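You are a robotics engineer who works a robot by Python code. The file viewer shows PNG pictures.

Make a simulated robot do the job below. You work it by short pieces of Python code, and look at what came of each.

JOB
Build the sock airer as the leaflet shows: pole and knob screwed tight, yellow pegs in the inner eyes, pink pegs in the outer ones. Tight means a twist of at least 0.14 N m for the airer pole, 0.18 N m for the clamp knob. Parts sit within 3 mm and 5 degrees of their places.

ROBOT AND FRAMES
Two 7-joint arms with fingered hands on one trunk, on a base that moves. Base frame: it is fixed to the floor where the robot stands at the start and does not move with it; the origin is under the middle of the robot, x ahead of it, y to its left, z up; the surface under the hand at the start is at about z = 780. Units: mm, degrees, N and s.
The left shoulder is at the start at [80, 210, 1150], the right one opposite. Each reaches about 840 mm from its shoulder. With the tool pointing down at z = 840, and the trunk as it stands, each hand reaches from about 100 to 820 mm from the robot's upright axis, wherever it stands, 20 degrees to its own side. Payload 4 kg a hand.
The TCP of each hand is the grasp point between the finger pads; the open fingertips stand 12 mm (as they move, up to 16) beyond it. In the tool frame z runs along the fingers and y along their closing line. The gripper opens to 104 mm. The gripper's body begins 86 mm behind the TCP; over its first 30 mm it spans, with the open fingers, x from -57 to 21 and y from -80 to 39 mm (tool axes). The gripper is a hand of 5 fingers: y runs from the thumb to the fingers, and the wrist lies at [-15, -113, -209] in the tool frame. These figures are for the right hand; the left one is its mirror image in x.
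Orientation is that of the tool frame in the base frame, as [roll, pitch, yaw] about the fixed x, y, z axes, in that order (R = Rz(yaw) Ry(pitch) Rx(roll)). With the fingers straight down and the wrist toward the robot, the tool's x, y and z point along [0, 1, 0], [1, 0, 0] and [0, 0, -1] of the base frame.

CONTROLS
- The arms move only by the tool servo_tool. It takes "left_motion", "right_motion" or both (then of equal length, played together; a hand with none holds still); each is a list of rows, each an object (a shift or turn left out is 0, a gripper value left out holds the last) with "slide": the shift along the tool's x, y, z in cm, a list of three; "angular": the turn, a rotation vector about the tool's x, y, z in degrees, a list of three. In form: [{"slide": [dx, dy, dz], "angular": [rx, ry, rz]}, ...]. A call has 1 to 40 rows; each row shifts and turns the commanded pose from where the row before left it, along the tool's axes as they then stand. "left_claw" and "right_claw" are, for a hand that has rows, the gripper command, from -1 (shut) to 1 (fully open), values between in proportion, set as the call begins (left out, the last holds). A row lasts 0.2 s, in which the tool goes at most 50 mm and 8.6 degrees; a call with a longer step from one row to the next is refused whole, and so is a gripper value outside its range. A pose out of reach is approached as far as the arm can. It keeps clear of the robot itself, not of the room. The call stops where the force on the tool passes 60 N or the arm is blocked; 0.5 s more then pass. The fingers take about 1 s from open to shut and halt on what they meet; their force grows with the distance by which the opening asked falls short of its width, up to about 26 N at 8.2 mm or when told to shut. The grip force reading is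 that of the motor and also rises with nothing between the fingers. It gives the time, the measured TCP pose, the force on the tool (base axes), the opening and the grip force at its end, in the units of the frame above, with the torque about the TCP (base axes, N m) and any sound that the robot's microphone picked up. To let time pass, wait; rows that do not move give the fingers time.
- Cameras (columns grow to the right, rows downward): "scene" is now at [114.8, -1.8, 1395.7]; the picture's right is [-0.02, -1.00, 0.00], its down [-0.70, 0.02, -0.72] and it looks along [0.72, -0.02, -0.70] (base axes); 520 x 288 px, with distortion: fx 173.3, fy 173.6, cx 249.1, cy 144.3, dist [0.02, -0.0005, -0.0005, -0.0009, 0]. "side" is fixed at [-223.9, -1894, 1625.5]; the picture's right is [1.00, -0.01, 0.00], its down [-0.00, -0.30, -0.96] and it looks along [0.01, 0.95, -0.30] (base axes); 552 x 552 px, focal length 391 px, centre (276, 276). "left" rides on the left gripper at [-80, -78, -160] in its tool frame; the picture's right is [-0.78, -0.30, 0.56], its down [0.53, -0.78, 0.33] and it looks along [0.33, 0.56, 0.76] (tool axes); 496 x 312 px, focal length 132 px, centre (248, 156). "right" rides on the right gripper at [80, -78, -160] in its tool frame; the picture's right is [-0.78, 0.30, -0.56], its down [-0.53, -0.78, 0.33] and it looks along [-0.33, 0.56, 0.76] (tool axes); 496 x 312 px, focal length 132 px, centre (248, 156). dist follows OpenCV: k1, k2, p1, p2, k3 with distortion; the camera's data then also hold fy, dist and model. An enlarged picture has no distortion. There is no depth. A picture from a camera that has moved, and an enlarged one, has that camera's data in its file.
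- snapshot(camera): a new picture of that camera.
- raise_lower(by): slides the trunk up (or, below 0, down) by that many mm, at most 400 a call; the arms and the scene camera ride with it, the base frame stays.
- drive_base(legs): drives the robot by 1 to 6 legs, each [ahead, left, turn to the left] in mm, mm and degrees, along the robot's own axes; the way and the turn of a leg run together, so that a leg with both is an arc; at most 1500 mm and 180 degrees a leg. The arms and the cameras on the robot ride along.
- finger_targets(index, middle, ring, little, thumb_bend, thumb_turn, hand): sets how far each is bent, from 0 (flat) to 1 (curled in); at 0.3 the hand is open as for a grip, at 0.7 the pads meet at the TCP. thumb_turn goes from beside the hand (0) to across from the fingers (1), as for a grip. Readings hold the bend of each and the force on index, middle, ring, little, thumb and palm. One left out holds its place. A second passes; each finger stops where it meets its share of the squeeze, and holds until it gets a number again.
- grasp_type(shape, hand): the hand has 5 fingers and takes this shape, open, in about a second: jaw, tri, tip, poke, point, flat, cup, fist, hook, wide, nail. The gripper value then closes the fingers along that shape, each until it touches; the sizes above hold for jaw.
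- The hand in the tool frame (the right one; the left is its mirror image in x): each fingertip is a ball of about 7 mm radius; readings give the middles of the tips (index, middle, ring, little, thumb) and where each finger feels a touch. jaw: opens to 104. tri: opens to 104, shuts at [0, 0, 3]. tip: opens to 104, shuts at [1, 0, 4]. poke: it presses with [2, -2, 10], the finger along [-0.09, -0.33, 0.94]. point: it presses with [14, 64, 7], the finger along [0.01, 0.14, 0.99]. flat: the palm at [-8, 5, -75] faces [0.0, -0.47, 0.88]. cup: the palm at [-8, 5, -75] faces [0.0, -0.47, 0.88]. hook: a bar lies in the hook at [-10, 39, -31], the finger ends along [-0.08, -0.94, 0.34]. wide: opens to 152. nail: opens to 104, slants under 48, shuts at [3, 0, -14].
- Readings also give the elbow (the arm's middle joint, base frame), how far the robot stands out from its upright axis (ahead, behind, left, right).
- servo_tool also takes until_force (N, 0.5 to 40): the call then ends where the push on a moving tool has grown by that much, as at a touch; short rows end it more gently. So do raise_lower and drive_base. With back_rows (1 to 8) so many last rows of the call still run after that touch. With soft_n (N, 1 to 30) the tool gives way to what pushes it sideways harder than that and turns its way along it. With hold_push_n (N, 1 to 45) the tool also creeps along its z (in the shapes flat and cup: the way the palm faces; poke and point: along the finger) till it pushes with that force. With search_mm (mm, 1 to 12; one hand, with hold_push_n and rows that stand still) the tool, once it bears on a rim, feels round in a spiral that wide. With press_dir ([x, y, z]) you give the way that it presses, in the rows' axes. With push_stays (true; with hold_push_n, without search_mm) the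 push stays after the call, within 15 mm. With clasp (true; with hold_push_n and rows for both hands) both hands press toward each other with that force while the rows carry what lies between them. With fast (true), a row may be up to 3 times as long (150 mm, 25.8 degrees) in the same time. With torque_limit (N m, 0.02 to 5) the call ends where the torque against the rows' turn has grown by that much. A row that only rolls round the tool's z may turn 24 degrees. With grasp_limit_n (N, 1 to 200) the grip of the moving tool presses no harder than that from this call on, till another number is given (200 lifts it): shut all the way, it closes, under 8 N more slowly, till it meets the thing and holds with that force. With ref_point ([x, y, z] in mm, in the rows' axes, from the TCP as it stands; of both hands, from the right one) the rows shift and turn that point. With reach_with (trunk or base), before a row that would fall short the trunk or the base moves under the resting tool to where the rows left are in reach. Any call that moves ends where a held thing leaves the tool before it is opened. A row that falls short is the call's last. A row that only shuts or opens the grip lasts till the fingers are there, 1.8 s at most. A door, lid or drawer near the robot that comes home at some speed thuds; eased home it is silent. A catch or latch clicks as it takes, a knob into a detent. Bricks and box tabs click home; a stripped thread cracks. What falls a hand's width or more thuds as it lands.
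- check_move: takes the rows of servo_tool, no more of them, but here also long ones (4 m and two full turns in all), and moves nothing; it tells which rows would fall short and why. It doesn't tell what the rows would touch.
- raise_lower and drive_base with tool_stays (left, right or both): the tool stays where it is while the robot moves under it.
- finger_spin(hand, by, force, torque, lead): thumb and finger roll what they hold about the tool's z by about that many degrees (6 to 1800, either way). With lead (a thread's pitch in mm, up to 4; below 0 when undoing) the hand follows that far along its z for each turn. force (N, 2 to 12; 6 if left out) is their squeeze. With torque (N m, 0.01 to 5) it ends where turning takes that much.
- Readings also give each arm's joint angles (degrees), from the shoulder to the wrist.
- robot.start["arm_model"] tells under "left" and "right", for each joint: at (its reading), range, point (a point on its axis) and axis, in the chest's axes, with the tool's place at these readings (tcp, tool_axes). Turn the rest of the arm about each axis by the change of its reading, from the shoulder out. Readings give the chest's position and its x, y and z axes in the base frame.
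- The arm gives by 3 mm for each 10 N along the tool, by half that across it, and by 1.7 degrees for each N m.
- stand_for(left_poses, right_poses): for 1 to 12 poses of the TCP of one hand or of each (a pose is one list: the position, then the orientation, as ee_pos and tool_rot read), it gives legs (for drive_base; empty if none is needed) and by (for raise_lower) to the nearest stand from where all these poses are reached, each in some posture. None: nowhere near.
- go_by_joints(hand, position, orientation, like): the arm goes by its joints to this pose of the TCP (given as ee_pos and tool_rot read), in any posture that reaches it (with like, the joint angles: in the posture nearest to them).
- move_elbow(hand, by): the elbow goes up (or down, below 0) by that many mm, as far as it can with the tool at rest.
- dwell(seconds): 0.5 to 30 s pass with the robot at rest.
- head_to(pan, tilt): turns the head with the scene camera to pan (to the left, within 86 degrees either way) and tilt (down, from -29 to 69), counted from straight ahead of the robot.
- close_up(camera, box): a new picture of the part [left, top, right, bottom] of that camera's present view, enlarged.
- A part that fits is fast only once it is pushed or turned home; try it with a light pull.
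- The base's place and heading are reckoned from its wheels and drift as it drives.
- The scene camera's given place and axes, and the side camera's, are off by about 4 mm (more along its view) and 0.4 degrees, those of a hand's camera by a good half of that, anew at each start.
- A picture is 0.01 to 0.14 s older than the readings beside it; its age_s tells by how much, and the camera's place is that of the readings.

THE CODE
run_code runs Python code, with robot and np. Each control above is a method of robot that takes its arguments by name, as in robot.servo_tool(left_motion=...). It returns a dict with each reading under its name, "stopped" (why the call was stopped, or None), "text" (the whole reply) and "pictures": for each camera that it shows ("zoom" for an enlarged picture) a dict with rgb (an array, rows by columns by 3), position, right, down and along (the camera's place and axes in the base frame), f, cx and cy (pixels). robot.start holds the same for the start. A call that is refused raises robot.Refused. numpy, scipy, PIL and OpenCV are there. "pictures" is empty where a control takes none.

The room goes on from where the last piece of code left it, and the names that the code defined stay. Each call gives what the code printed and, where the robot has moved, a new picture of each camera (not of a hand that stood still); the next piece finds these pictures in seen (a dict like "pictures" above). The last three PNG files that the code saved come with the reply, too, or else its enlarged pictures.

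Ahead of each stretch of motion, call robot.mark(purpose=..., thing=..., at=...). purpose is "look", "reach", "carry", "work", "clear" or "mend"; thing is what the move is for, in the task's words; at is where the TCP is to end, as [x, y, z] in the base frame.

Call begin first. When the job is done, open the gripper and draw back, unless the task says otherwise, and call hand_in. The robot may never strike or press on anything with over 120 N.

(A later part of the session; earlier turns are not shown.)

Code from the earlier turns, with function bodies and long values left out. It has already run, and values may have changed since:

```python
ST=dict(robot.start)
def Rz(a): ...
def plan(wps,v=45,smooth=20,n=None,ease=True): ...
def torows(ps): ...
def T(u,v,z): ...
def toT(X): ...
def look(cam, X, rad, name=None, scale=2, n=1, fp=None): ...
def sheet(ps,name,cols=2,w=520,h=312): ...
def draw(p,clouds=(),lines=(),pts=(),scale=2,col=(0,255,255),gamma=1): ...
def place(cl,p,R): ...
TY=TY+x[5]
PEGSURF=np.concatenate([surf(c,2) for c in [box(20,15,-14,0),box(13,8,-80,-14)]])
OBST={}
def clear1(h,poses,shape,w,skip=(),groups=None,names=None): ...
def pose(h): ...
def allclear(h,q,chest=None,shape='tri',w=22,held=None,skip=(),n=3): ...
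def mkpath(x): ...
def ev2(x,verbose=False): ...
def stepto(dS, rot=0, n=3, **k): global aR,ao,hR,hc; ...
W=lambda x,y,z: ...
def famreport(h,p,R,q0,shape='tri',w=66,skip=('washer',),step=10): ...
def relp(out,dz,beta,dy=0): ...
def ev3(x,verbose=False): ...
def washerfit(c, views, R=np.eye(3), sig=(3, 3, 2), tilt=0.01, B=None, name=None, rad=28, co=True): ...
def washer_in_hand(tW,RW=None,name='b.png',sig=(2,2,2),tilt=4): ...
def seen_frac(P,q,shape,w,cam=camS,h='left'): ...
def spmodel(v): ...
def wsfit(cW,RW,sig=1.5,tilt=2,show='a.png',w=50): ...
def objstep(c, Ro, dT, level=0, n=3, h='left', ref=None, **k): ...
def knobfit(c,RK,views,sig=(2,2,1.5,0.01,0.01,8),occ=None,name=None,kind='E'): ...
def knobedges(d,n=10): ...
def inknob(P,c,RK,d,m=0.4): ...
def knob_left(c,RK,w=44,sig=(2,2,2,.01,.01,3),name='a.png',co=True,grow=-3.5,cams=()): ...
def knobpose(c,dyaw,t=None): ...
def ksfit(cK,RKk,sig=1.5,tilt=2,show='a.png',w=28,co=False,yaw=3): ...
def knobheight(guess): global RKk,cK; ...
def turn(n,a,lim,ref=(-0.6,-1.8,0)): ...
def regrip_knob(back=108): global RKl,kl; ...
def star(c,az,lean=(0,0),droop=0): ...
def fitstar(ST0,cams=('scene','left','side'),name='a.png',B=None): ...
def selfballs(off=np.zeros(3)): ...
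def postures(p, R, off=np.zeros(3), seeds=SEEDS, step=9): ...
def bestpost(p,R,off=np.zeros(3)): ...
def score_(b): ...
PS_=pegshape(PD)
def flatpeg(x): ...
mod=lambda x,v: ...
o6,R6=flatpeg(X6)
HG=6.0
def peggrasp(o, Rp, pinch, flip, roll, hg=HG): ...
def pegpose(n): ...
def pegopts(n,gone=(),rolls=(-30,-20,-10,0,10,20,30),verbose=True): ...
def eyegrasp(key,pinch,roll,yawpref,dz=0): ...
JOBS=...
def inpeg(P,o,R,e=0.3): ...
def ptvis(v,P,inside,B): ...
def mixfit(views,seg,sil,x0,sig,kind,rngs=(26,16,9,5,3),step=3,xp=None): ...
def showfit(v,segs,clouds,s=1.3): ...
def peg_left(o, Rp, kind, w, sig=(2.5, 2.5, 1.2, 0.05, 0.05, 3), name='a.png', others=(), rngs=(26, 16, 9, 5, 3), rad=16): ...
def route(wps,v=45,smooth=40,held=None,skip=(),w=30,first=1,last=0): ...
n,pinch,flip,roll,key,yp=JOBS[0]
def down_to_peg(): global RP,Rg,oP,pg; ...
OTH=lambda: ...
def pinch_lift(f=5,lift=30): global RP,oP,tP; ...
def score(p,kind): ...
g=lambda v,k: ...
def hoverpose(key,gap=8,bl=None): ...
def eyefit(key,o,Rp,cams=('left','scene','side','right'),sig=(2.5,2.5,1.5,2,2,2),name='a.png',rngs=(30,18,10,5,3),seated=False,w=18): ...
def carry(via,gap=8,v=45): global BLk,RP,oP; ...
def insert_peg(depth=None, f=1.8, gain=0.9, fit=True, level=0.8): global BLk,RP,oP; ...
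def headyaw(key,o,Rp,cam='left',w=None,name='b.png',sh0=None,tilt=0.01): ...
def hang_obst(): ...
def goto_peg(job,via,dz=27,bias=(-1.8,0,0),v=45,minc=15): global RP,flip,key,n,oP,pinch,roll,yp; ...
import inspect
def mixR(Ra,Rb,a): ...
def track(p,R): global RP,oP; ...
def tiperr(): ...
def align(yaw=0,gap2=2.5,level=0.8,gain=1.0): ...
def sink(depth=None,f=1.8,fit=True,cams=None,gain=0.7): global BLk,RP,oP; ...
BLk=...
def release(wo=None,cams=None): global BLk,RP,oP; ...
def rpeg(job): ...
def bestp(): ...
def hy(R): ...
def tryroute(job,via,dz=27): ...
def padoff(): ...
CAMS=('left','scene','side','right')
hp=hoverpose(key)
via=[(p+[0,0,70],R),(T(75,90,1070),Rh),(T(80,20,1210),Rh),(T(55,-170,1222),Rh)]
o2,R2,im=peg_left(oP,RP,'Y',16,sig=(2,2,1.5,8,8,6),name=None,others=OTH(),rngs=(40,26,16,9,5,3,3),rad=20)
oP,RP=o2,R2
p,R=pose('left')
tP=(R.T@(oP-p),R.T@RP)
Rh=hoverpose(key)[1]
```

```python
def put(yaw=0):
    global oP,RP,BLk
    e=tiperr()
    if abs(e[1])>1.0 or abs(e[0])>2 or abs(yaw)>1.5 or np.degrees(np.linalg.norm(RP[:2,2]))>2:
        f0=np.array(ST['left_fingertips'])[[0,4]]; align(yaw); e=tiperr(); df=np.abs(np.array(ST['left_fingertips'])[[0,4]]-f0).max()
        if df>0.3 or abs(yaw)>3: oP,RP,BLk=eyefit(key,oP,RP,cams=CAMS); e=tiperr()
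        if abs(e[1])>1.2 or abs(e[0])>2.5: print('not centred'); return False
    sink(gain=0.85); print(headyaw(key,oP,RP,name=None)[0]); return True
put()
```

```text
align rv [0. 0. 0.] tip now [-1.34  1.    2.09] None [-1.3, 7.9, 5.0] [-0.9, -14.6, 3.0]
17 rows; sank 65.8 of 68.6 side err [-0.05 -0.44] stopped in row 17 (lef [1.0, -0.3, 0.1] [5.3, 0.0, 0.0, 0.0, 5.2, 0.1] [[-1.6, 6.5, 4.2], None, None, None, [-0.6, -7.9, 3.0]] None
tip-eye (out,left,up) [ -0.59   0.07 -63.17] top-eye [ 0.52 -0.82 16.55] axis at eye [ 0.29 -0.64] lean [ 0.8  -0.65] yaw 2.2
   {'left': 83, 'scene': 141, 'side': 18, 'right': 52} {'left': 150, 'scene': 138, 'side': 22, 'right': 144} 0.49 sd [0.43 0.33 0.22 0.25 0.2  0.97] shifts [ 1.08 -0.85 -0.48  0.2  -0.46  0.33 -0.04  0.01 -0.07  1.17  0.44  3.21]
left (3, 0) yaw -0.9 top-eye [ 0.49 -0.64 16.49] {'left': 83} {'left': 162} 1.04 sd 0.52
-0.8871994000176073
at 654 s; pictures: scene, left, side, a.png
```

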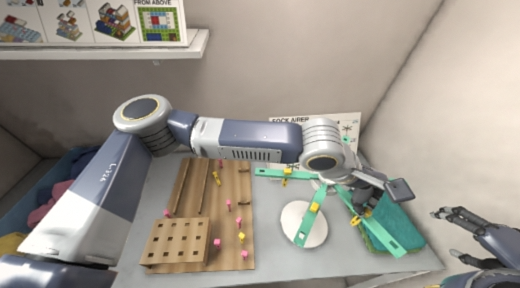

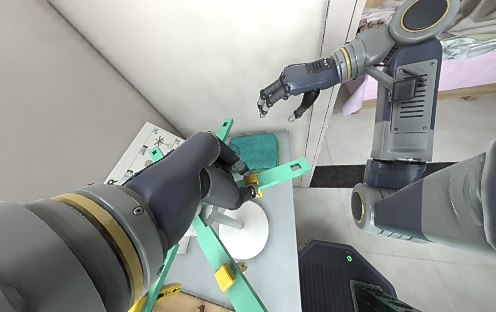

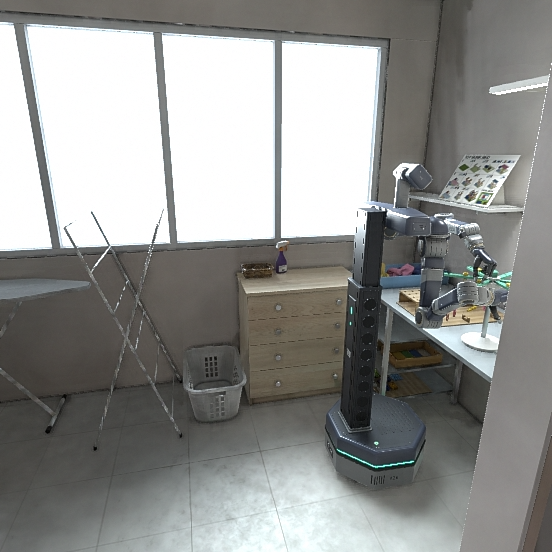

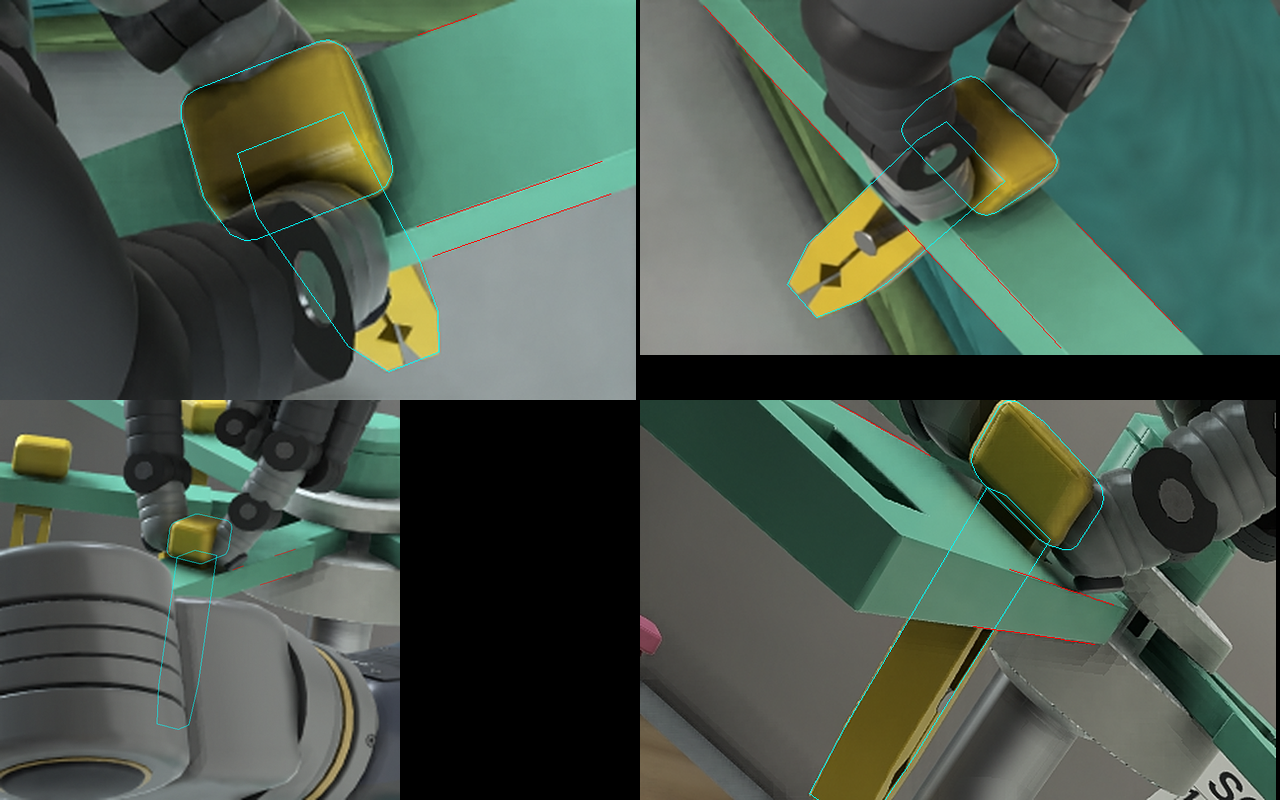

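```python
release(); headyaw(key,oP,RP,name=None)
hang_obst(); p,R=pose('left'); Rg=rpeg(JOBS[4])
via=[(T(60,-150,1165),R),(T(85,0,1150),mixR(R,Rg,0.5)),(T(85,45,1040),None)]
tryroute(JOBS[4],via)
```

```text
24.6 [0.0, 0.0, 0.0, 0.0, 0.0, 0.0] None
tip-eye (out,left,up) [  0.19  -1.05 -65.74] top-eye [ 0.01 -0.49 13.99] axis at eye [ 0.05 -0.59] lean [-0.13  0.4 ] yaw 2.8
   {'left': 82, 'scene': 132, 'side': 15, 'right': 53} {'left': 143, 'scene': 135, 'side': 40, 'right': 158} 0.49 sd [0.37 0.29 0.21 0.2  0.22 1.13] shifts [ 1.05 -0.91 -0.2   0.17 -0.58  0.39  0.43 -0.18  0.2   1.04  0.21  3.21]
left (3, 0) yaw -0.2 top-eye [ 0.02 -0.49 13.96] {'left': 66} {'left': 279} 0.53 sd 0.24
every row is in reach
15 rows; every row is in reach | e 0.3 end q [  36.   71. -128.  120.   14.  -52.   82.] elbow [  62.  415. 1164.] [(33, 'Y3', 'thumbtip', 12), (39, 'placed', 'curled', 8), (40, 'hung', 'thumbtip', 3), (41, 'P1', 'thumbtip', 12), (44, 'P3', 'indextip', 12)]
at 655 s; pictures: scene, left, side, a.png
```

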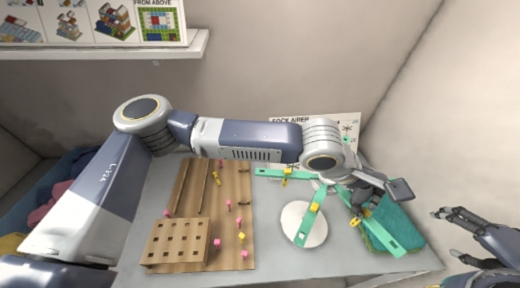

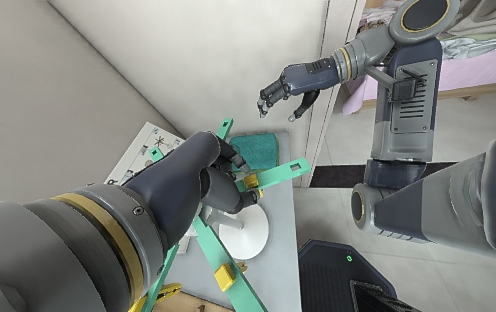

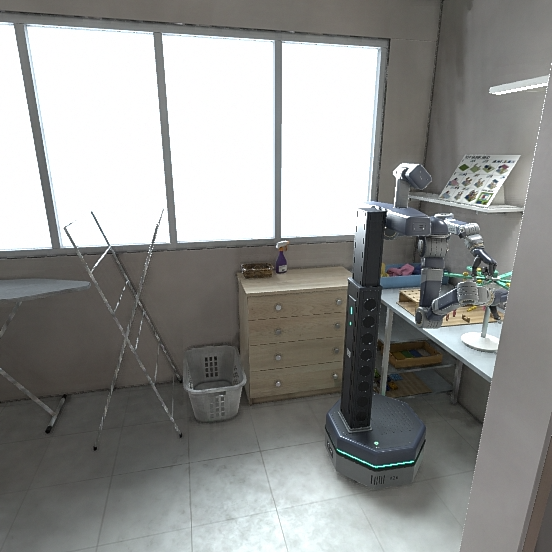

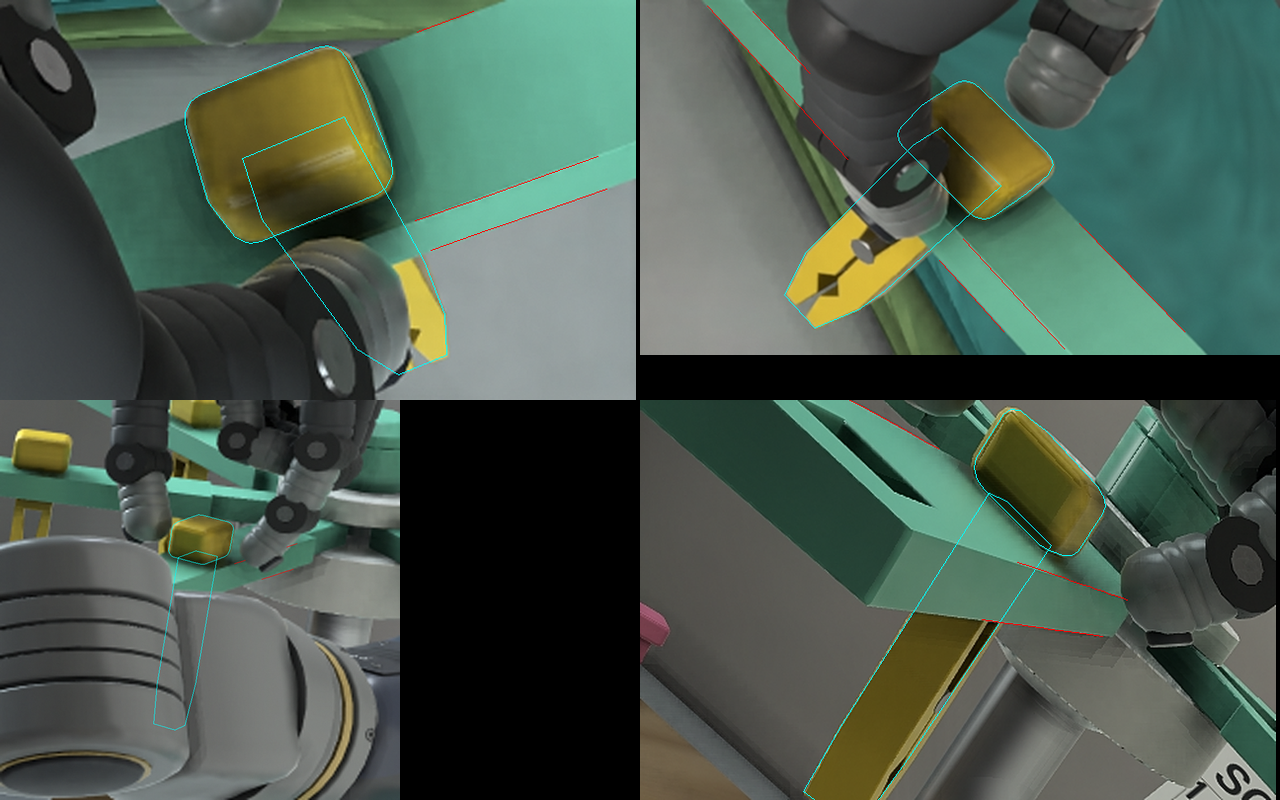

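```python
goto_peg(JOBS[4],via)
p,R=pose('left'); d=oP-RP[:,2]*HG-p; print('hover offset',d)
if np.linalg.norm(d[:2])<7 and abs(oP[2]-866)<2.5:
    down_to_peg(); d=padoff(); print(d)
```

```text
14 rows; every row is in reach | e 0.3 end q [  36.   75. -125.  123.   19.  -54.   81.] elbow [  67.  417. 1182.] [(30, 'Y3', 'indextip', 12), (36, 'P1', 'thumbtip', 12), (39, 'placed', 'curled', 8), (40, 'hung', 'thumbtip', 3), (42, 'P3', 'indextip', 12)]
14 rows; err [-0.01  0.35 -0.24] [-0.04  0.36  0.13]
left t 659.1 pos [648.3, -30.4, 890.5] rot [-179.7, 5.2, 63.1] F [-0.2, -1.0, 0.4] T [0.02, 0.0, -0.01] open 24.6 grip 0.0 ff [0.0, 0.0, 0.1, 0.0, 0.0, 0.0] q [36.7, 73.0, -124.4, 123.7, 19.0, -55.4, 79.1] elbow [566.6, 342.9, 1173.9] stopped None
  > left joints allow a turn about the tool's z of: [260.0, -60.0]
[-0.1, 21.2, 5.2] [-0.5, -21.0, 3.0] None
peg: pad point in tool [ 2.8  -0.43 30.66] top [ 78.25  40.47 865.22] az 53.2 lean [-0. -0.] {'left': 215} 0.32 [0.38 0.12 0.71 0.05 0.05 1.05]
hover offset [ -0.52   0.28 -30.79]
[-0.1, 21.2, 5.2] [-0.5, -21.0, 3.0] 24.6 None None None
peg: pad point in tool [ 0.49 -0.95  3.61] top [ 77.1   39.28 866.18] az 53.4 lean [0.01 0.01] {'left': 219} 0.58 [0.48 0.14 0.71 0.05 0.05 0.76]
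[ 0.49 -0.05  0.11]
at 660 s; pictures: scene, left, side, a.png
```

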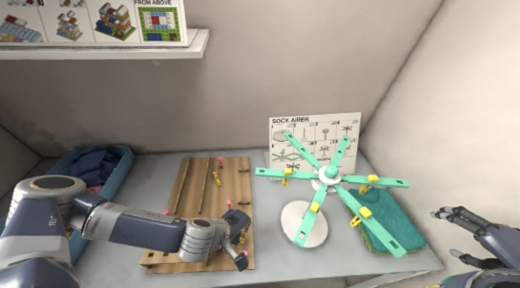

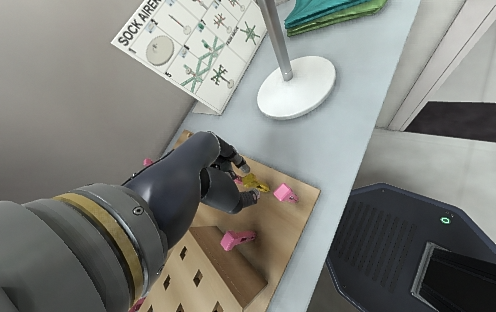

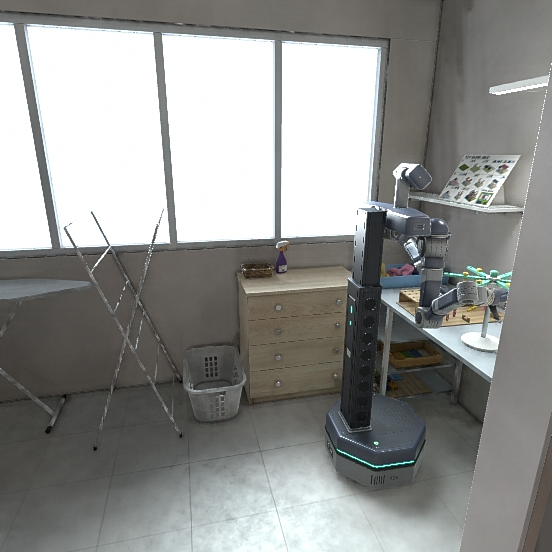

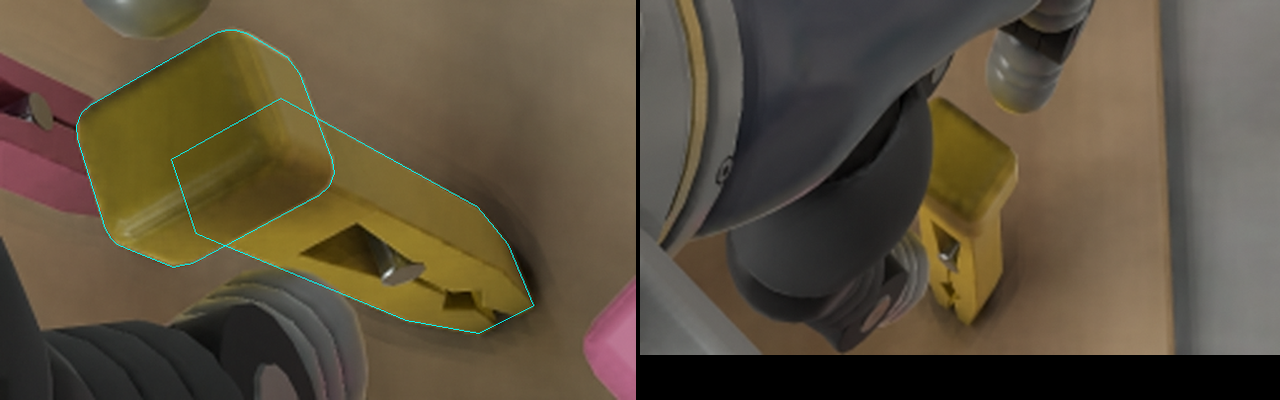

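```python
pinch_lift()
p,R=pose('left'); hp=hoverpose(key); Rh=hp[1]
via=[(p+[0,0,70],R),(T(88,35,1090),mixR(R,Rh,0.6)),(T(110,5,1208),Rh),(T(215,-115,1225),Rh)]
route(via+[(hp[0]+[0,0,16],hp[1]),hp,(hp[0]-[0,0,75],hp[1])],held=PEGSURF@tP[1].T+tP[0],w=20,last=4)
```

```text
0 [4.5, 0.1, 0.1, 0.0, 4.5, 0.0] 11.6 [-0.9, 10.5, 4.1] [0.4, -15.7, 2.8] [[-1.1, 5.5, 3.7], None, None, None, [-0.7, -9.2, 2.9]] None
[4.4, 0.0, 0.0, 0.0, 4.6, 0.0] 11.3 [-0.9, 10.5, 4.1] [0.4, -15.7, 2.8] None
peg: pad point in tool [ 0.57 -2.34  4.05] top [ 76.91  41.33 895.06] az 53.0 lean [0.15 0.27] {'left': 155} 0.32 [0.45 0.19 0.64 0.24 0.25 1.42]
16 rows; every row is in reach | e 0.2 end q [ -2. 100. -92.  65. 104. -55.   1.] elbow [ 134.  242. 1305.] [(32, 'P1', 'held', 1), (34, 'hung', 'held', 10), (36, 'P3', 'held', 1), (37, 'placed', 'held', 8), (63, 'P2', 'held', 1)]
at 663 s; pictures: scene, left, side, a.png
```

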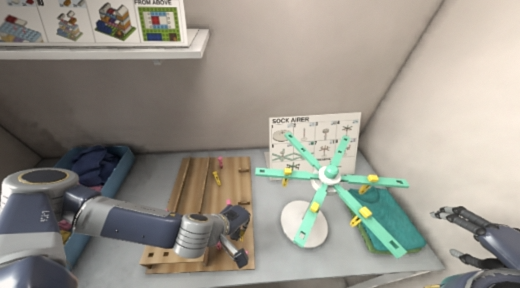

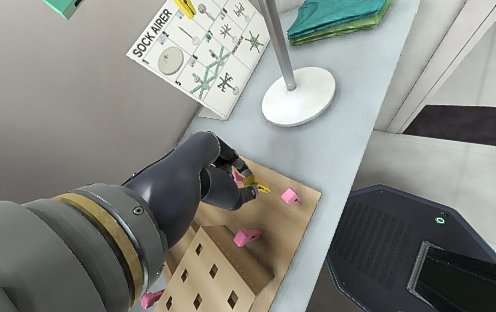

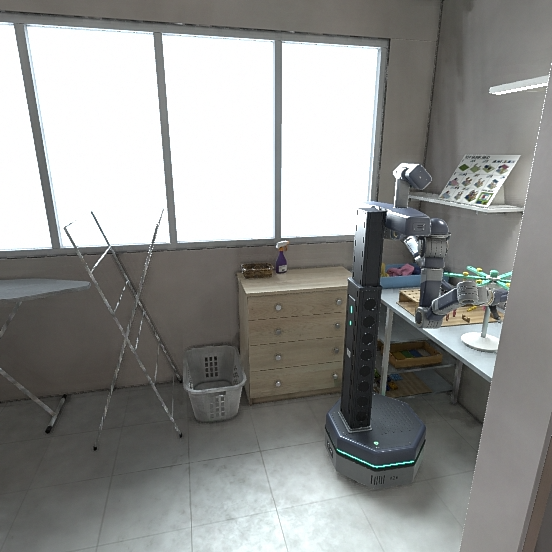

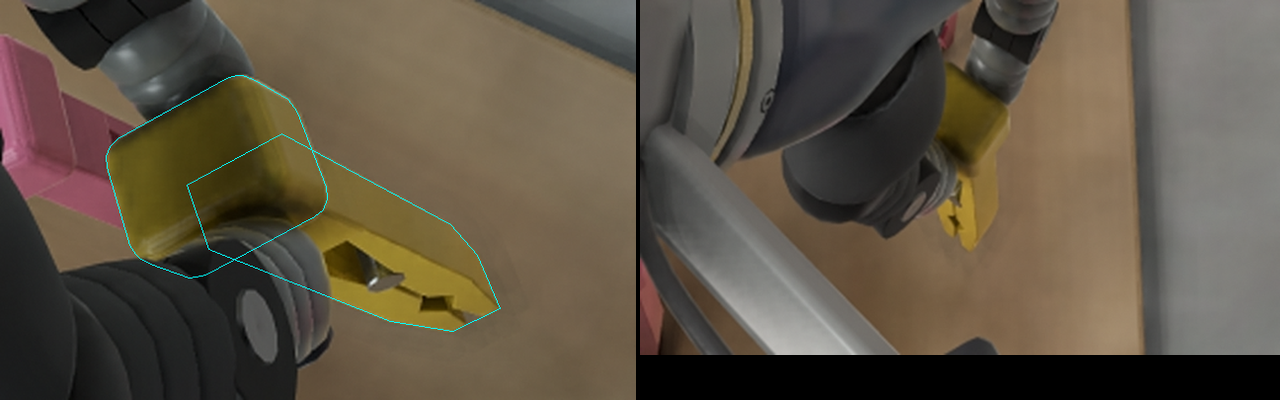

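```python
carry(via); yw=headyaw(key,oP,RP,name=None)[0]
```

```text
14 rows; every row is in reach | e 0.2 end q [ -4. 107. -88.  60. 109. -63.  -0.] elbow [ 126.  235. 1339.] [(32, 'P1', 'held', 1), (34, 'hung', 'held', 9), (36, 'P3', 'held', 1), (38, 'placed', 'curled', 3), (63, 'P2', 'held', 1)]
14 rows; err [-1.08 -0.24  1.25] [0.35 0.12 0.06]
left t 666.6 pos [848.7, -198.4, 1181.8] rot [-179.9, 4.5, 33.5] F [1.0, 0.4, 0.4] T [0.05, 0.04, 0.0] open 11.3 grip 5.0 ff [4.4, 0.1, 0.1, 0.0, 4.4, 0.0] q [-4.1, 101.7, -78.4, 61.0, 98.1, -68.6, 2.3] elbow [670.2, 166.8, 1308.3] stopped None
  > left joints allow a turn about the tool's z of: [60.0, -50.0]
[-0.9, 10.5, 4.1] [0.4, -15.7, 2.8] None
tip-eye (out,left,up) [-0.53  1.19  8.85] top-eye [-0.69 -0.02 88.57] axis at eye [-0.51  1.32] lean [-0.11 -0.87] yaw -0.0
   {'left': 197, 'scene': 157} {'left': 162, 'scene': 135} 0.29 sd [0.71 0.28 0.92 0.33 0.3  1.3 ] shifts [ 1.13 -0.57  0.36  0.02 -0.3   0.06]
left (0, 0) yaw 0.7 top-eye [-0.83  0.16 88.68] {} {'left': 205} 0.76 sd 0.40
at 667 s; pictures: scene, left, side, a.png
```

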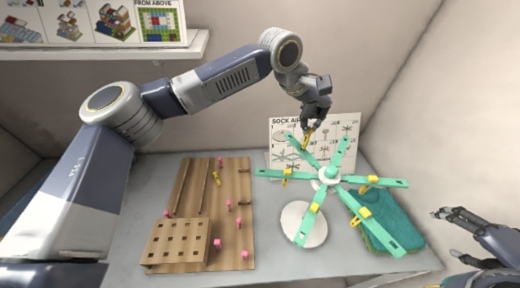

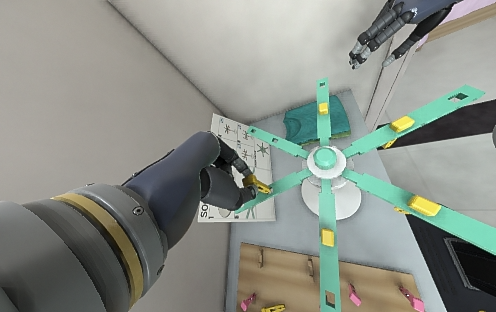

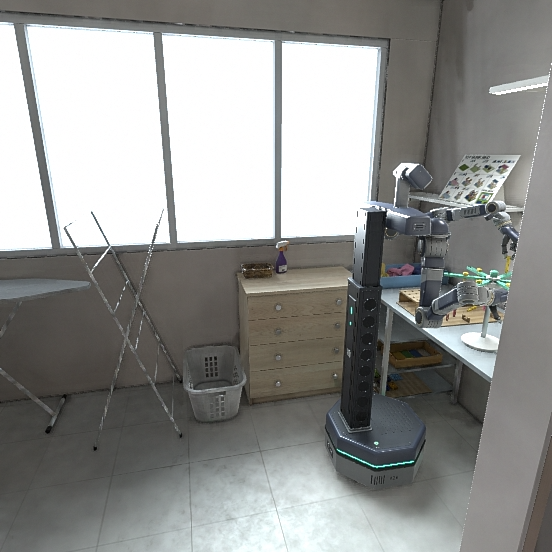

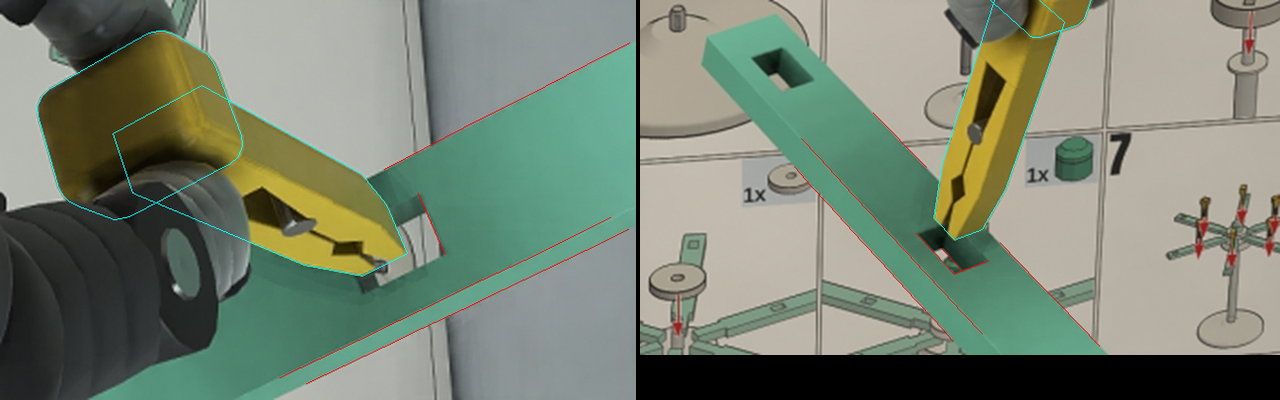

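```python
put()
```

```text
align rv [0. 0. 0.] tip now [ 0.89 -1.85  2.57] None [-0.9, 10.5, 4.1] [0.4, -15.7, 2.8]
not centred
at 667 s; pictures: scene, left, side
```

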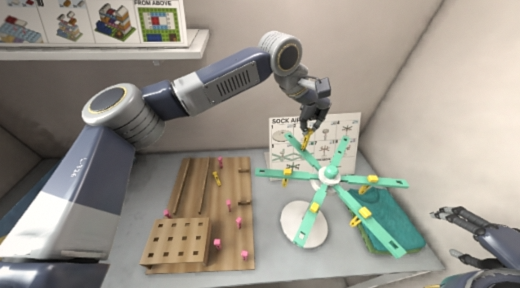

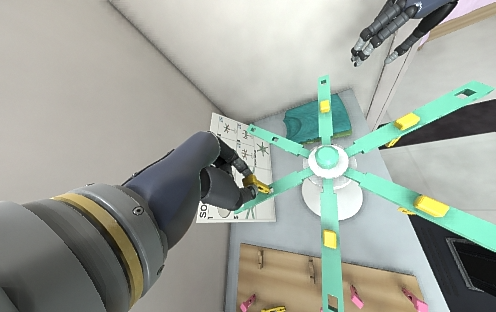

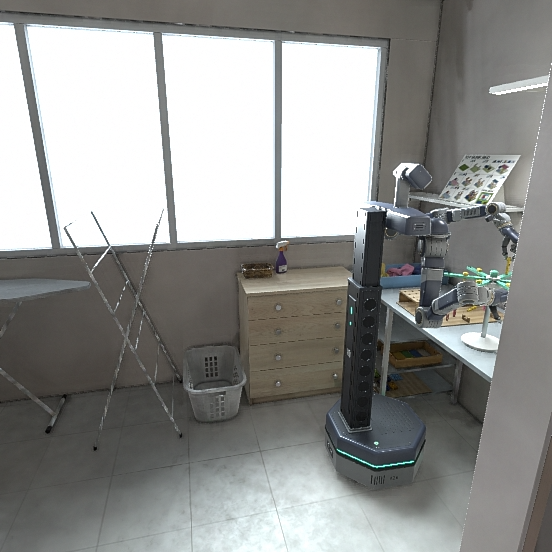

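```python
oP,RP,BLk=eyefit(key,oP,RP,cams=CAMS); print(BLk)
```

```text
tip-eye (out,left,up) [ 1.75 -0.78  2.3 ] top-eye [ 1.47 -2.15 82.02] axis at eye [ 1.76 -0.74] lean [-0.2  -0.98] yaw -0.2
   {'left': 218, 'scene': 156} {'left': 155, 'scene': 138} 0.3 sd [0.69 0.29 0.82 0.32 0.29 1.26] shifts [ 0.98 -1.82  0.19  0.13 -0.22  0.14]
[-1.52 -1.52  0.49]
at 667 s; pictures: a.png
```

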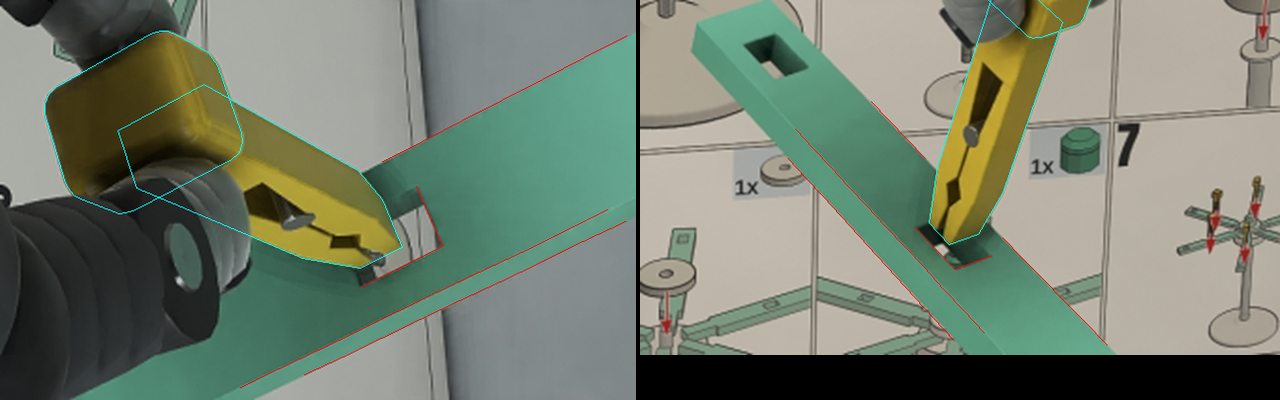

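```python
sink(gain=0.8); print(headyaw(key,oP,RP,name=None)[0])
```

```text
17 rows; sank 68.6 of 68.8 side err [-1.9   0.32] stopped in row 17 (lef [-0.9, -0.1, 0.0] [4.7, 0.0, 0.1, 0.0, 4.3, 0.0] [[-0.6, 6.7, 4.1], None, None, None, [-0.1, -9.2, 2.1]] None
tip-eye (out,left,up) [  0.06   1.16 -65.39] top-eye [-0.85 -0.23 14.33] axis at eye [-0.68  0.02] lean [-0.65 -1.  ] yaw 0.1
   {'left': 91, 'scene': 154} {'left': 112, 'scene': 125} 0.33 sd [0.84 0.39 0.83 0.38 0.35 1.29] shifts [ 0.51 -1.02 -0.55  0.24 -0.33  0.3 ]
left (0, 0) yaw 1.4 top-eye [-0.86 -0.17 14.33] {'left': 65} {'left': 162} 0.63 sd 0.41
1.3627248991768397
at 672 s; pictures: scene, left, side, a.png
```

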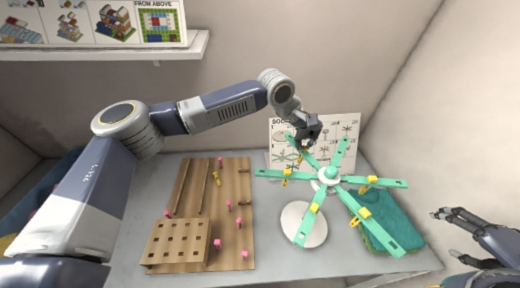

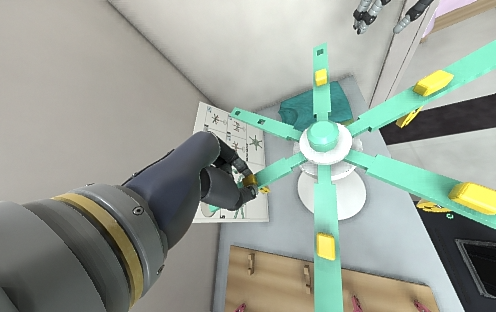

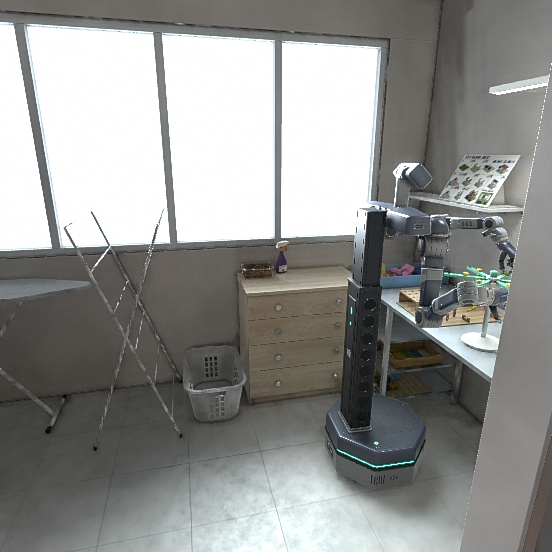

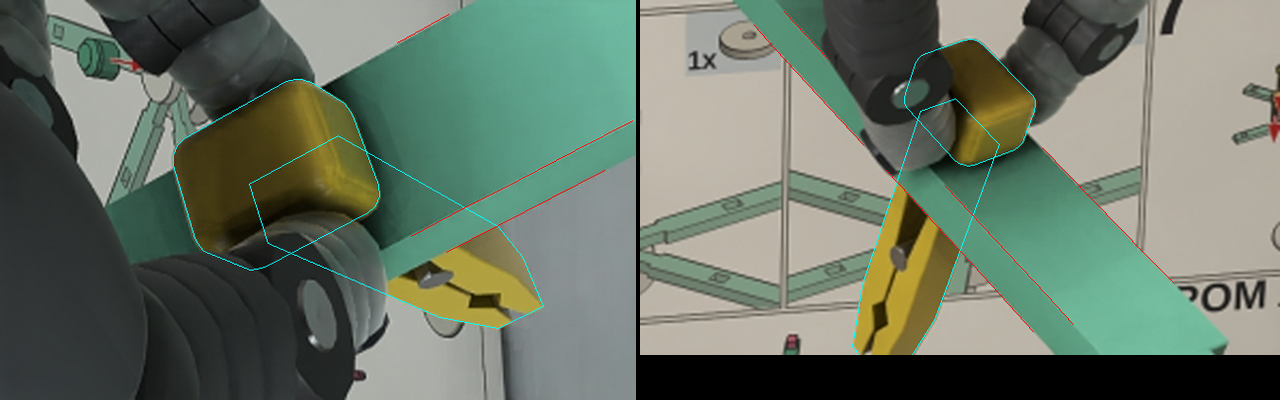

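```python
release(); headyaw(key,oP,RP,name=None); hang_obst()
print(toT(o6),Rz(-TY)@R6, list(OBST.keys()))
sheet([look('scene',[o6,o6-R6[:,2]*80],55,n=3),look('left',[o6,o6-R6[:,2]*80],55,n=3),look('scene',[T(10,160,860),T(146,420,860)],30,n=2),look('scene',[T(0,420,860),T(400,700,900)],30,n=2)],'a.png',2,640,400)
```

```text
25.1 [0.0, 0.0, 0.0, 0.0, 0.1, 0.0] None
tip-eye (out,left,up) [ -0.5    0.73 -65.99] top-eye [-0.51  0.14 13.74] axis at eye [-0.51  0.24] lean [-0.01 -0.42] yaw 0.2
   {'left': 102, 'scene': 137} {'left': 112, 'scene': 122} 0.38 sd [0.48 0.3  0.41 0.28 0.32 1.41] shifts [ 0.34 -1.28 -0.68  0.04 -0.38  0.12]
left (0, 0) yaw 0.4 top-eye [-0.66  0.39 13.78] {'left': 50} {'left': 218} 0.62 sd 0.27
[393.42 177.61 793.39] [[ 0.41  0.08  0.91]
 [-0.91 -0.01  0.41]
 [ 0.04 -1.    0.07]] ['P1', 'P2', 'P3', 'P4', 'Y6', 'P5', 'P6', 'rack', 'rails', 'pole', 'base', 'leaflet', 'shelf', 'tub', 'hub', 'placed', 'knobtop', 'hung']
at 673 s; pictures: scene, left, side, a.png
```

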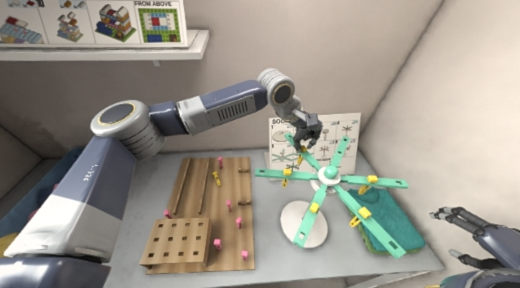

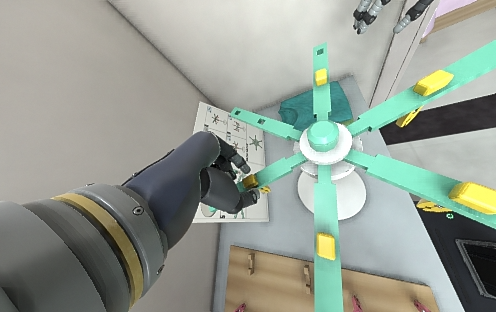

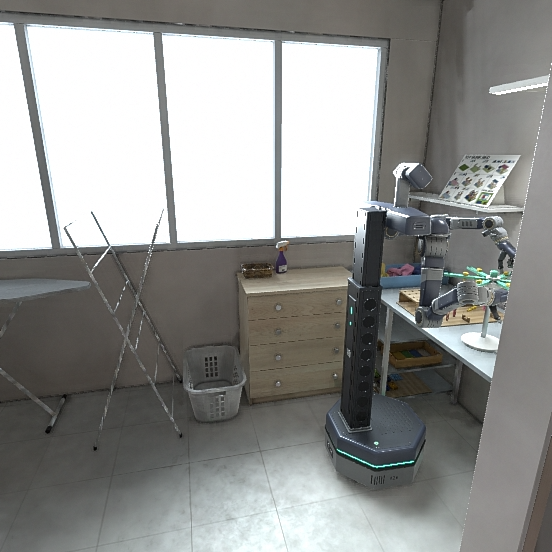

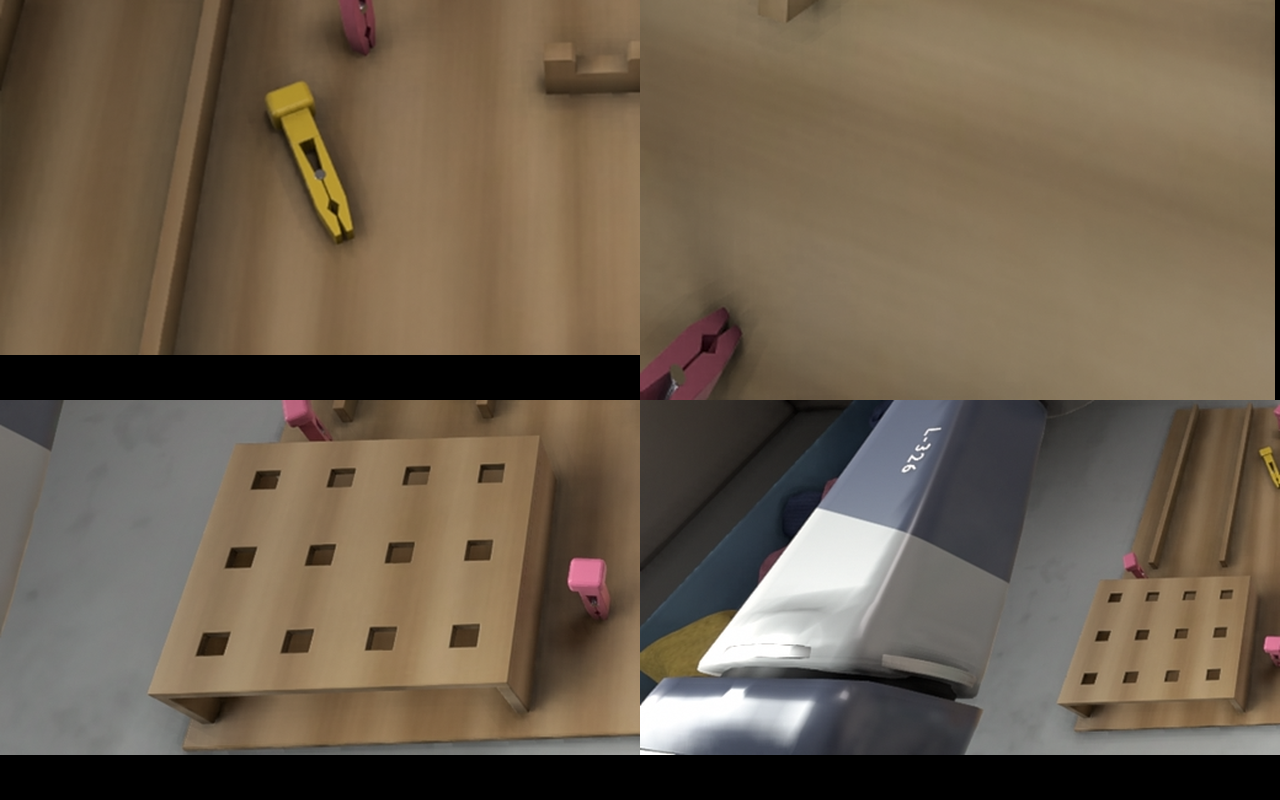

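```python
for k in ['rack','rails','tub','shelf','leaflet']:
    X=OBST[k]; X=X if isinstance(X,np.ndarray) else (X.data if hasattr(X,'data') else X[0]); X=np.asarray(X); print(k,X.min(0),X.max(0))
```

```text
rack [ 11.6 159.2 786. ] [145.5 351.2 860. ]
rails [190.   8. 786.] [490.  315.  809.6]
tub [-40. 560. 780.] [500. 800. 930.]
shelf [ 305.  105. 1315.] [ 548.  900. 1362.]
leaflet [ 343. -505.  780.] [ 510.  -82. 1047.]
at 673 s; pictures: none, as the robot has not moved
```

```python
def flatpose(u,v,az,zs=860):
    # peg lying on a surface, head toward az (tray), top of the head over (u,v)
    sl=np.degrees(np.arctan(0.052)); z=np.array([np.cos(np.radians(az)),np.sin(np.radians(az)),0.052]); z/=np.linalg.norm(z); x=np.array([np.sin(np.radians(az)),-np.cos(np.radians(az)),0]); y=np.cross(z,x)
    return T(u,v,zs+7.4+0.5),Rz(TY)@np.c_[x,y,z]
def fmt(b): return None if b is None else ('q',np.round(b[0]).tolist(),'mg %.0f self %.0f air %.0f'%b[1:4],np.round(b[4]).tolist())
print('eye')
for r_ in (20,28,35,42):
    for dz in (0,75):
        p_,R_=eyegrasp((5,0),'L',r_,-36,dz); b=bestpost(p_,R_); print(r_,dz,fmt(b), b and allclear('left',b[0],shape='tip',w=31,n=4,skip=('placed',)))
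print('rack')
for az in (90,70,50,30):
    for r_ in (28,35,42):
        u,v=(57,335) if az>60 else (95,300)
        o_,R_=flatpose(u,v,az); p_,Rh_=peggrasp(o_,R_,'L',0,r_); b=bestpost(p_,Rh_); print(az,r_,fmt(b), b and allclear('left',b[0],shape='tip',w=31,n=3,skip=('rack',)), clear1('left',[(p_,Rh_)],'tip',31,names=('rack',)))
```

```text
eye
20 0 ('q', [-47.0, 83.0, -48.0, 36.0, 15.0, -86.0, 27.0], 'mg 29 self 61 air 78', [52.0, 27.0, 1205.0]) [(44, 'hub', 'thumbtip'), (47, 'knobtop', 'thumb'), (63, 'hung', 'thumb'), (66, 'pole', 'thumb')]
20 75 ('q', [-47.0, 97.0, -66.0, 30.0, 36.0, -87.0, 27.0], 'mg 27 self 63 air 147', [57.0, 29.0, 1283.0]) [(81, 'knobtop', 'thumbtip'), (94, 'pole', 'thumbtip'), (96, 'hub', 'thumbtip'), (104, 'hung', 'thumbtip')]
28 0 ('q', [-48.0, 93.0, -83.0, 30.0, 42.0, -83.0, 33.0], 'mg 28 self 60 air 79', [54.0, 25.0, 1264.0]) [(44, 'hub', 'thumbtip'), (47, 'knobtop', 'thumb'), (55, 'hung', 'thumb'), (67, 'pole', 'thumb')]
28 75 ('q', [-51.0, 102.0, -89.0, 23.0, 52.0, -85.0, 27.0], 'mg 21 self 52 air 146', [39.0, 18.0, 1314.0]) [(81, 'knobtop', 'thumbtip'), (94, 'pole', 'thumbtip'), (96, 'hub', 'thumbtip'), (104, 'hung', 'thumbtip')]
35 0 ('q', [-53.0, 94.0, -93.0, 24.0, 46.0, -82.0, 31.0], 'mg 22 self 42 air 79', [35.0, 7.0, 1274.0]) [(44, 'hub', 'thumbtip'), (47, 'hung', 'thumb'), (47, 'knobtop', 'thumb'), (68, 'pole', 'thumb')]
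35 75 ('q', [-57.0, 103.0, -106.0, 17.0, 62.0, -83.0, 24.0], 'mg 15 self 33 air 143', [14.0, 1.0, 1326.0]) [(81, 'knobtop', 'thumbtip'), (94, 'pole', 'thumbtip'), (96, 'hub', 'thumbtip'), (102, 'hung', 'thumb')]
42 0 ('q', [-59.0, 92.0, -90.0, 16.0, 38.0, -83.0, 27.0], 'mg 14 self 21 air 63', [11.0, -12.0, 1262.0]) [(39, 'hung', 'thumb'), (44, 'hub', 'thumbtip'), (47, 'knobtop', 'thumb'), (68, 'pole', 'thumb')]
42 75 ('q', [-63.0, 100.0, -104.0, 9.0, 53.0, -84.0, 19.0], 'mg 7 self 11 air 132', [-9.0, -19.0, 1310.0]) [(81, 'knobtop', 'thumbtip'), (94, 'pole', 'thumbtip'), (96, 'hub', 'thumbtip'), (99, 'hung', 'thumb')]
rack
90 28 ('q', [101.0, 5.0, -34.0, 84.0, 66.0, -113.0, -33.0], 'mg 2 self 172 air 292', [-173.0, 243.0, 952.0]) [(-3, 'tub', 'wrist'), (66, 'P6', 'index'), (67, 'table', 'curled')] (-1.3, 'rack', 'thumbtip')
90 35 ('q', [103.0, 3.0, -35.0, 91.0, 61.0, -112.0, -35.0], 'mg 3 self 165 air 286', [-171.0, 230.0, 952.0]) [(22, 'tub', 'wrist'), (66, 'P6', 'index'), (75, 'table', 'curled')] (-1.2, 'rack', 'thumbtip')
90 42 ('q', [-16.0, -0.0, 84.0, 97.0, 56.0, -111.0, -37.0], 'mg 4 self 159 air 277', [-168.0, 217.0, 953.0]) [(47, 'tub', 'wrist'), (66, 'P6', 'index'), (76, 'table', 'thumbtip')] (-1.2, 'rack', 'thumbtip')
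70 28 ('q', [102.0, 22.0, -59.0, 73.0, 81.0, -110.0, -35.0], 'mg 5 self 217 air 321', [-198.0, 334.0, 971.0]) [(-21, 'tub', 'wrist'), (59, 'P6', 'curled'), (67, 'table', 'curled')] (-1.3, 'rack', 'thumbtip')
70 35 ('q', [104.0, 19.0, -58.0, 80.0, 75.0, -111.0, -37.0], 'mg 3 self 206 air 319', [-197.0, 317.0, 966.0]) [(4, 'tub', 'wrist'), (60, 'P6', 'curled'), (75, 'table', 'curled')] (-1.2, 'rack', 'thumbtip')
70 42 ('q', [104.0, 15.0, -54.0, 86.0, 67.0, -112.0, -40.0], 'mg 3 self 195 air 314', [-191.0, 296.0, 960.0]) [(29, 'tub', 'wrist'), (61, 'P6', 'curled'), (76, 'table', 'thumbtip')] (-1.2, 'rack', 'thumbtip')
50 28 ('q', [81.0, 59.0, -110.0, 62.0, 134.0, -83.0, -49.0], 'mg 26 self 320 air 323', [-138.0, 496.0, 1106.0]) [(-1, 'P6', 'curled'), (0, 'tub', 'wrist'), (60, 'rails', 'curled')] (-9.1, 'rack', 'curled')
50 35 ('q', [83.0, 66.0, -116.0, 70.0, 138.0, -74.0, -52.0], 'mg 24 self 326 air 323', [-142.0, 512.0, 1137.0]) [(5, 'P6', 'curled'), (22, 'tub', 'wrist'), (67, 'rails', 'curled')] (-1.6, 'rack', 'curled')
50 42 ('q', [85.0, 69.0, -118.0, 77.0, 136.0, -67.0, -53.0], 'mg 22 self 330 air 323', [-152.0, 519.0, 1155.0]) [(10, 'P6', 'curled'), (46, 'tub', 'wrist'), (73, 'rails', 'curled')] (-1.1, 'rack', 'thumbtip')
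30 28 ('q', [63.0, 65.0, -115.0, 50.0, 141.0, -94.0, -61.0], 'mg 21 self 317 air 318', [-50.0, 488.0, 1134.0]) [(-11, 'P6', 'curled'), (21, 'tub', 'wrist'), (50, 'rails', 'curled')] (-6.6, 'rack', 'curled')
30 35 ('q', [68.0, 67.0, -115.0, 59.0, 137.0, -87.0, -61.0], 'mg 27 self 322 air 313', [-69.0, 500.0, 1144.0]) [(-7, 'P6', 'curled'), (38, 'tub', 'wrist'), (58, 'rails', 'curled')] (-1.3, 'rack', 'thumbtip')
30 42 ('q', [73.0, 67.0, -111.0, 67.0, 130.0, -83.0, -59.0], 'mg 32 self 324 air 302', [-95.0, 506.0, 1141.0]) [(1, 'P6', 'curled'), (57, 'tub', 'wrist'), (65, 'rails', 'curled')] (-1.2, 'rack', 'thumbtip')
at 673 s; pictures: none, as the robot has not moved
```

```python
v=look('scene',[T(10,160,860),T(146,352,860)],15,n=2)
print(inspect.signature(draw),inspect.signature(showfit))
H=[(32.5+46*i,186+46*j) for i in range(3) for j in range(4)]
seg=[]
for u_,v_ in H:
    c=[T(u_+a*5,v_+b*7.5,860) for a,b in ((1,1),(1,-1),(-1,-1),(-1,1))]; seg+=[[c[i],c[(i+1)%4]] for i in range(4)]
c=[T(11.6,159.2,860),T(145.5,159.2,860),T(145.5,351.2,860),T(11.6,351.2,860)]; seg+=[[c[i],c[(i+1)%4]] for i in range(4)]
oL,RL=flatpose(134,213,24)
showfit(v,np.array(seg),place(PS_,oL,RL)).save('a.png')
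p,R=pose('left')
def chk(wps,start=None):
    ps=plan([start or pose('left')]+wps,v=140,smooth=30,ease=False); return robot.check_move(left_motion=torows(ps))['text'].split('\n')[0][:260]
for r_ in (20,26,32,38):
    a=eyegrasp((5,0),'L',r_,-36,100); b=eyegrasp((5,0),'L',r_,-36,0)
    print(r_,chk([(p+[0,0,90],R),(T(170,-150,1230),a[1]),a,b]))
    p_,Rh_=peggrasp(oL,RL,'L',0,r_); b=bestpost(p_,Rh_); print('   ',fmt(b), b and allclear('left',b[0],shape='tip',w=31,n=3,skip=('rack',)), clear1('left',[(p_+[0,0,2],Rh_)],'tip',31,names=('rack',)),clear1('left',[(p_+[0,0,2],Rh_)],'tip',31,names=('rack',),groups=None))
```

```text
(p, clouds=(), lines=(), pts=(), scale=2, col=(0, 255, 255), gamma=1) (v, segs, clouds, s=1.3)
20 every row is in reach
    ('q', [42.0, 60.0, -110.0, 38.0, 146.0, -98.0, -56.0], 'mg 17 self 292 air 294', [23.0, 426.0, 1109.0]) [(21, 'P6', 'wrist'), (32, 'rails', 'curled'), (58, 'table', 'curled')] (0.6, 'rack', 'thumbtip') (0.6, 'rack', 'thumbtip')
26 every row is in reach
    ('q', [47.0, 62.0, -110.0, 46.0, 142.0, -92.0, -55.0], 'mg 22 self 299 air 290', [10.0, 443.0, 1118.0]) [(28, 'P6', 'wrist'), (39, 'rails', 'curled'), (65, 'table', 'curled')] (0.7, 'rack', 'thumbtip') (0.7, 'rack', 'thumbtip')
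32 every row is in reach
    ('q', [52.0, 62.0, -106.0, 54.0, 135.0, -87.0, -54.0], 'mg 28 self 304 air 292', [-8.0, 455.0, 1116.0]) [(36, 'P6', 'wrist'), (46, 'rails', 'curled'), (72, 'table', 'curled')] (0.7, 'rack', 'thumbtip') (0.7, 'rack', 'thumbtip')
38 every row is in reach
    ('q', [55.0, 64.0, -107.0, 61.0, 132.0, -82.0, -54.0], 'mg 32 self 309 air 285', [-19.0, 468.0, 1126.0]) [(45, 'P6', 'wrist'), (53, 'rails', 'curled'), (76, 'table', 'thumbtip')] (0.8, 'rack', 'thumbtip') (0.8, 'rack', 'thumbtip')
at 673 s; pictures: scene, side, a.png
```

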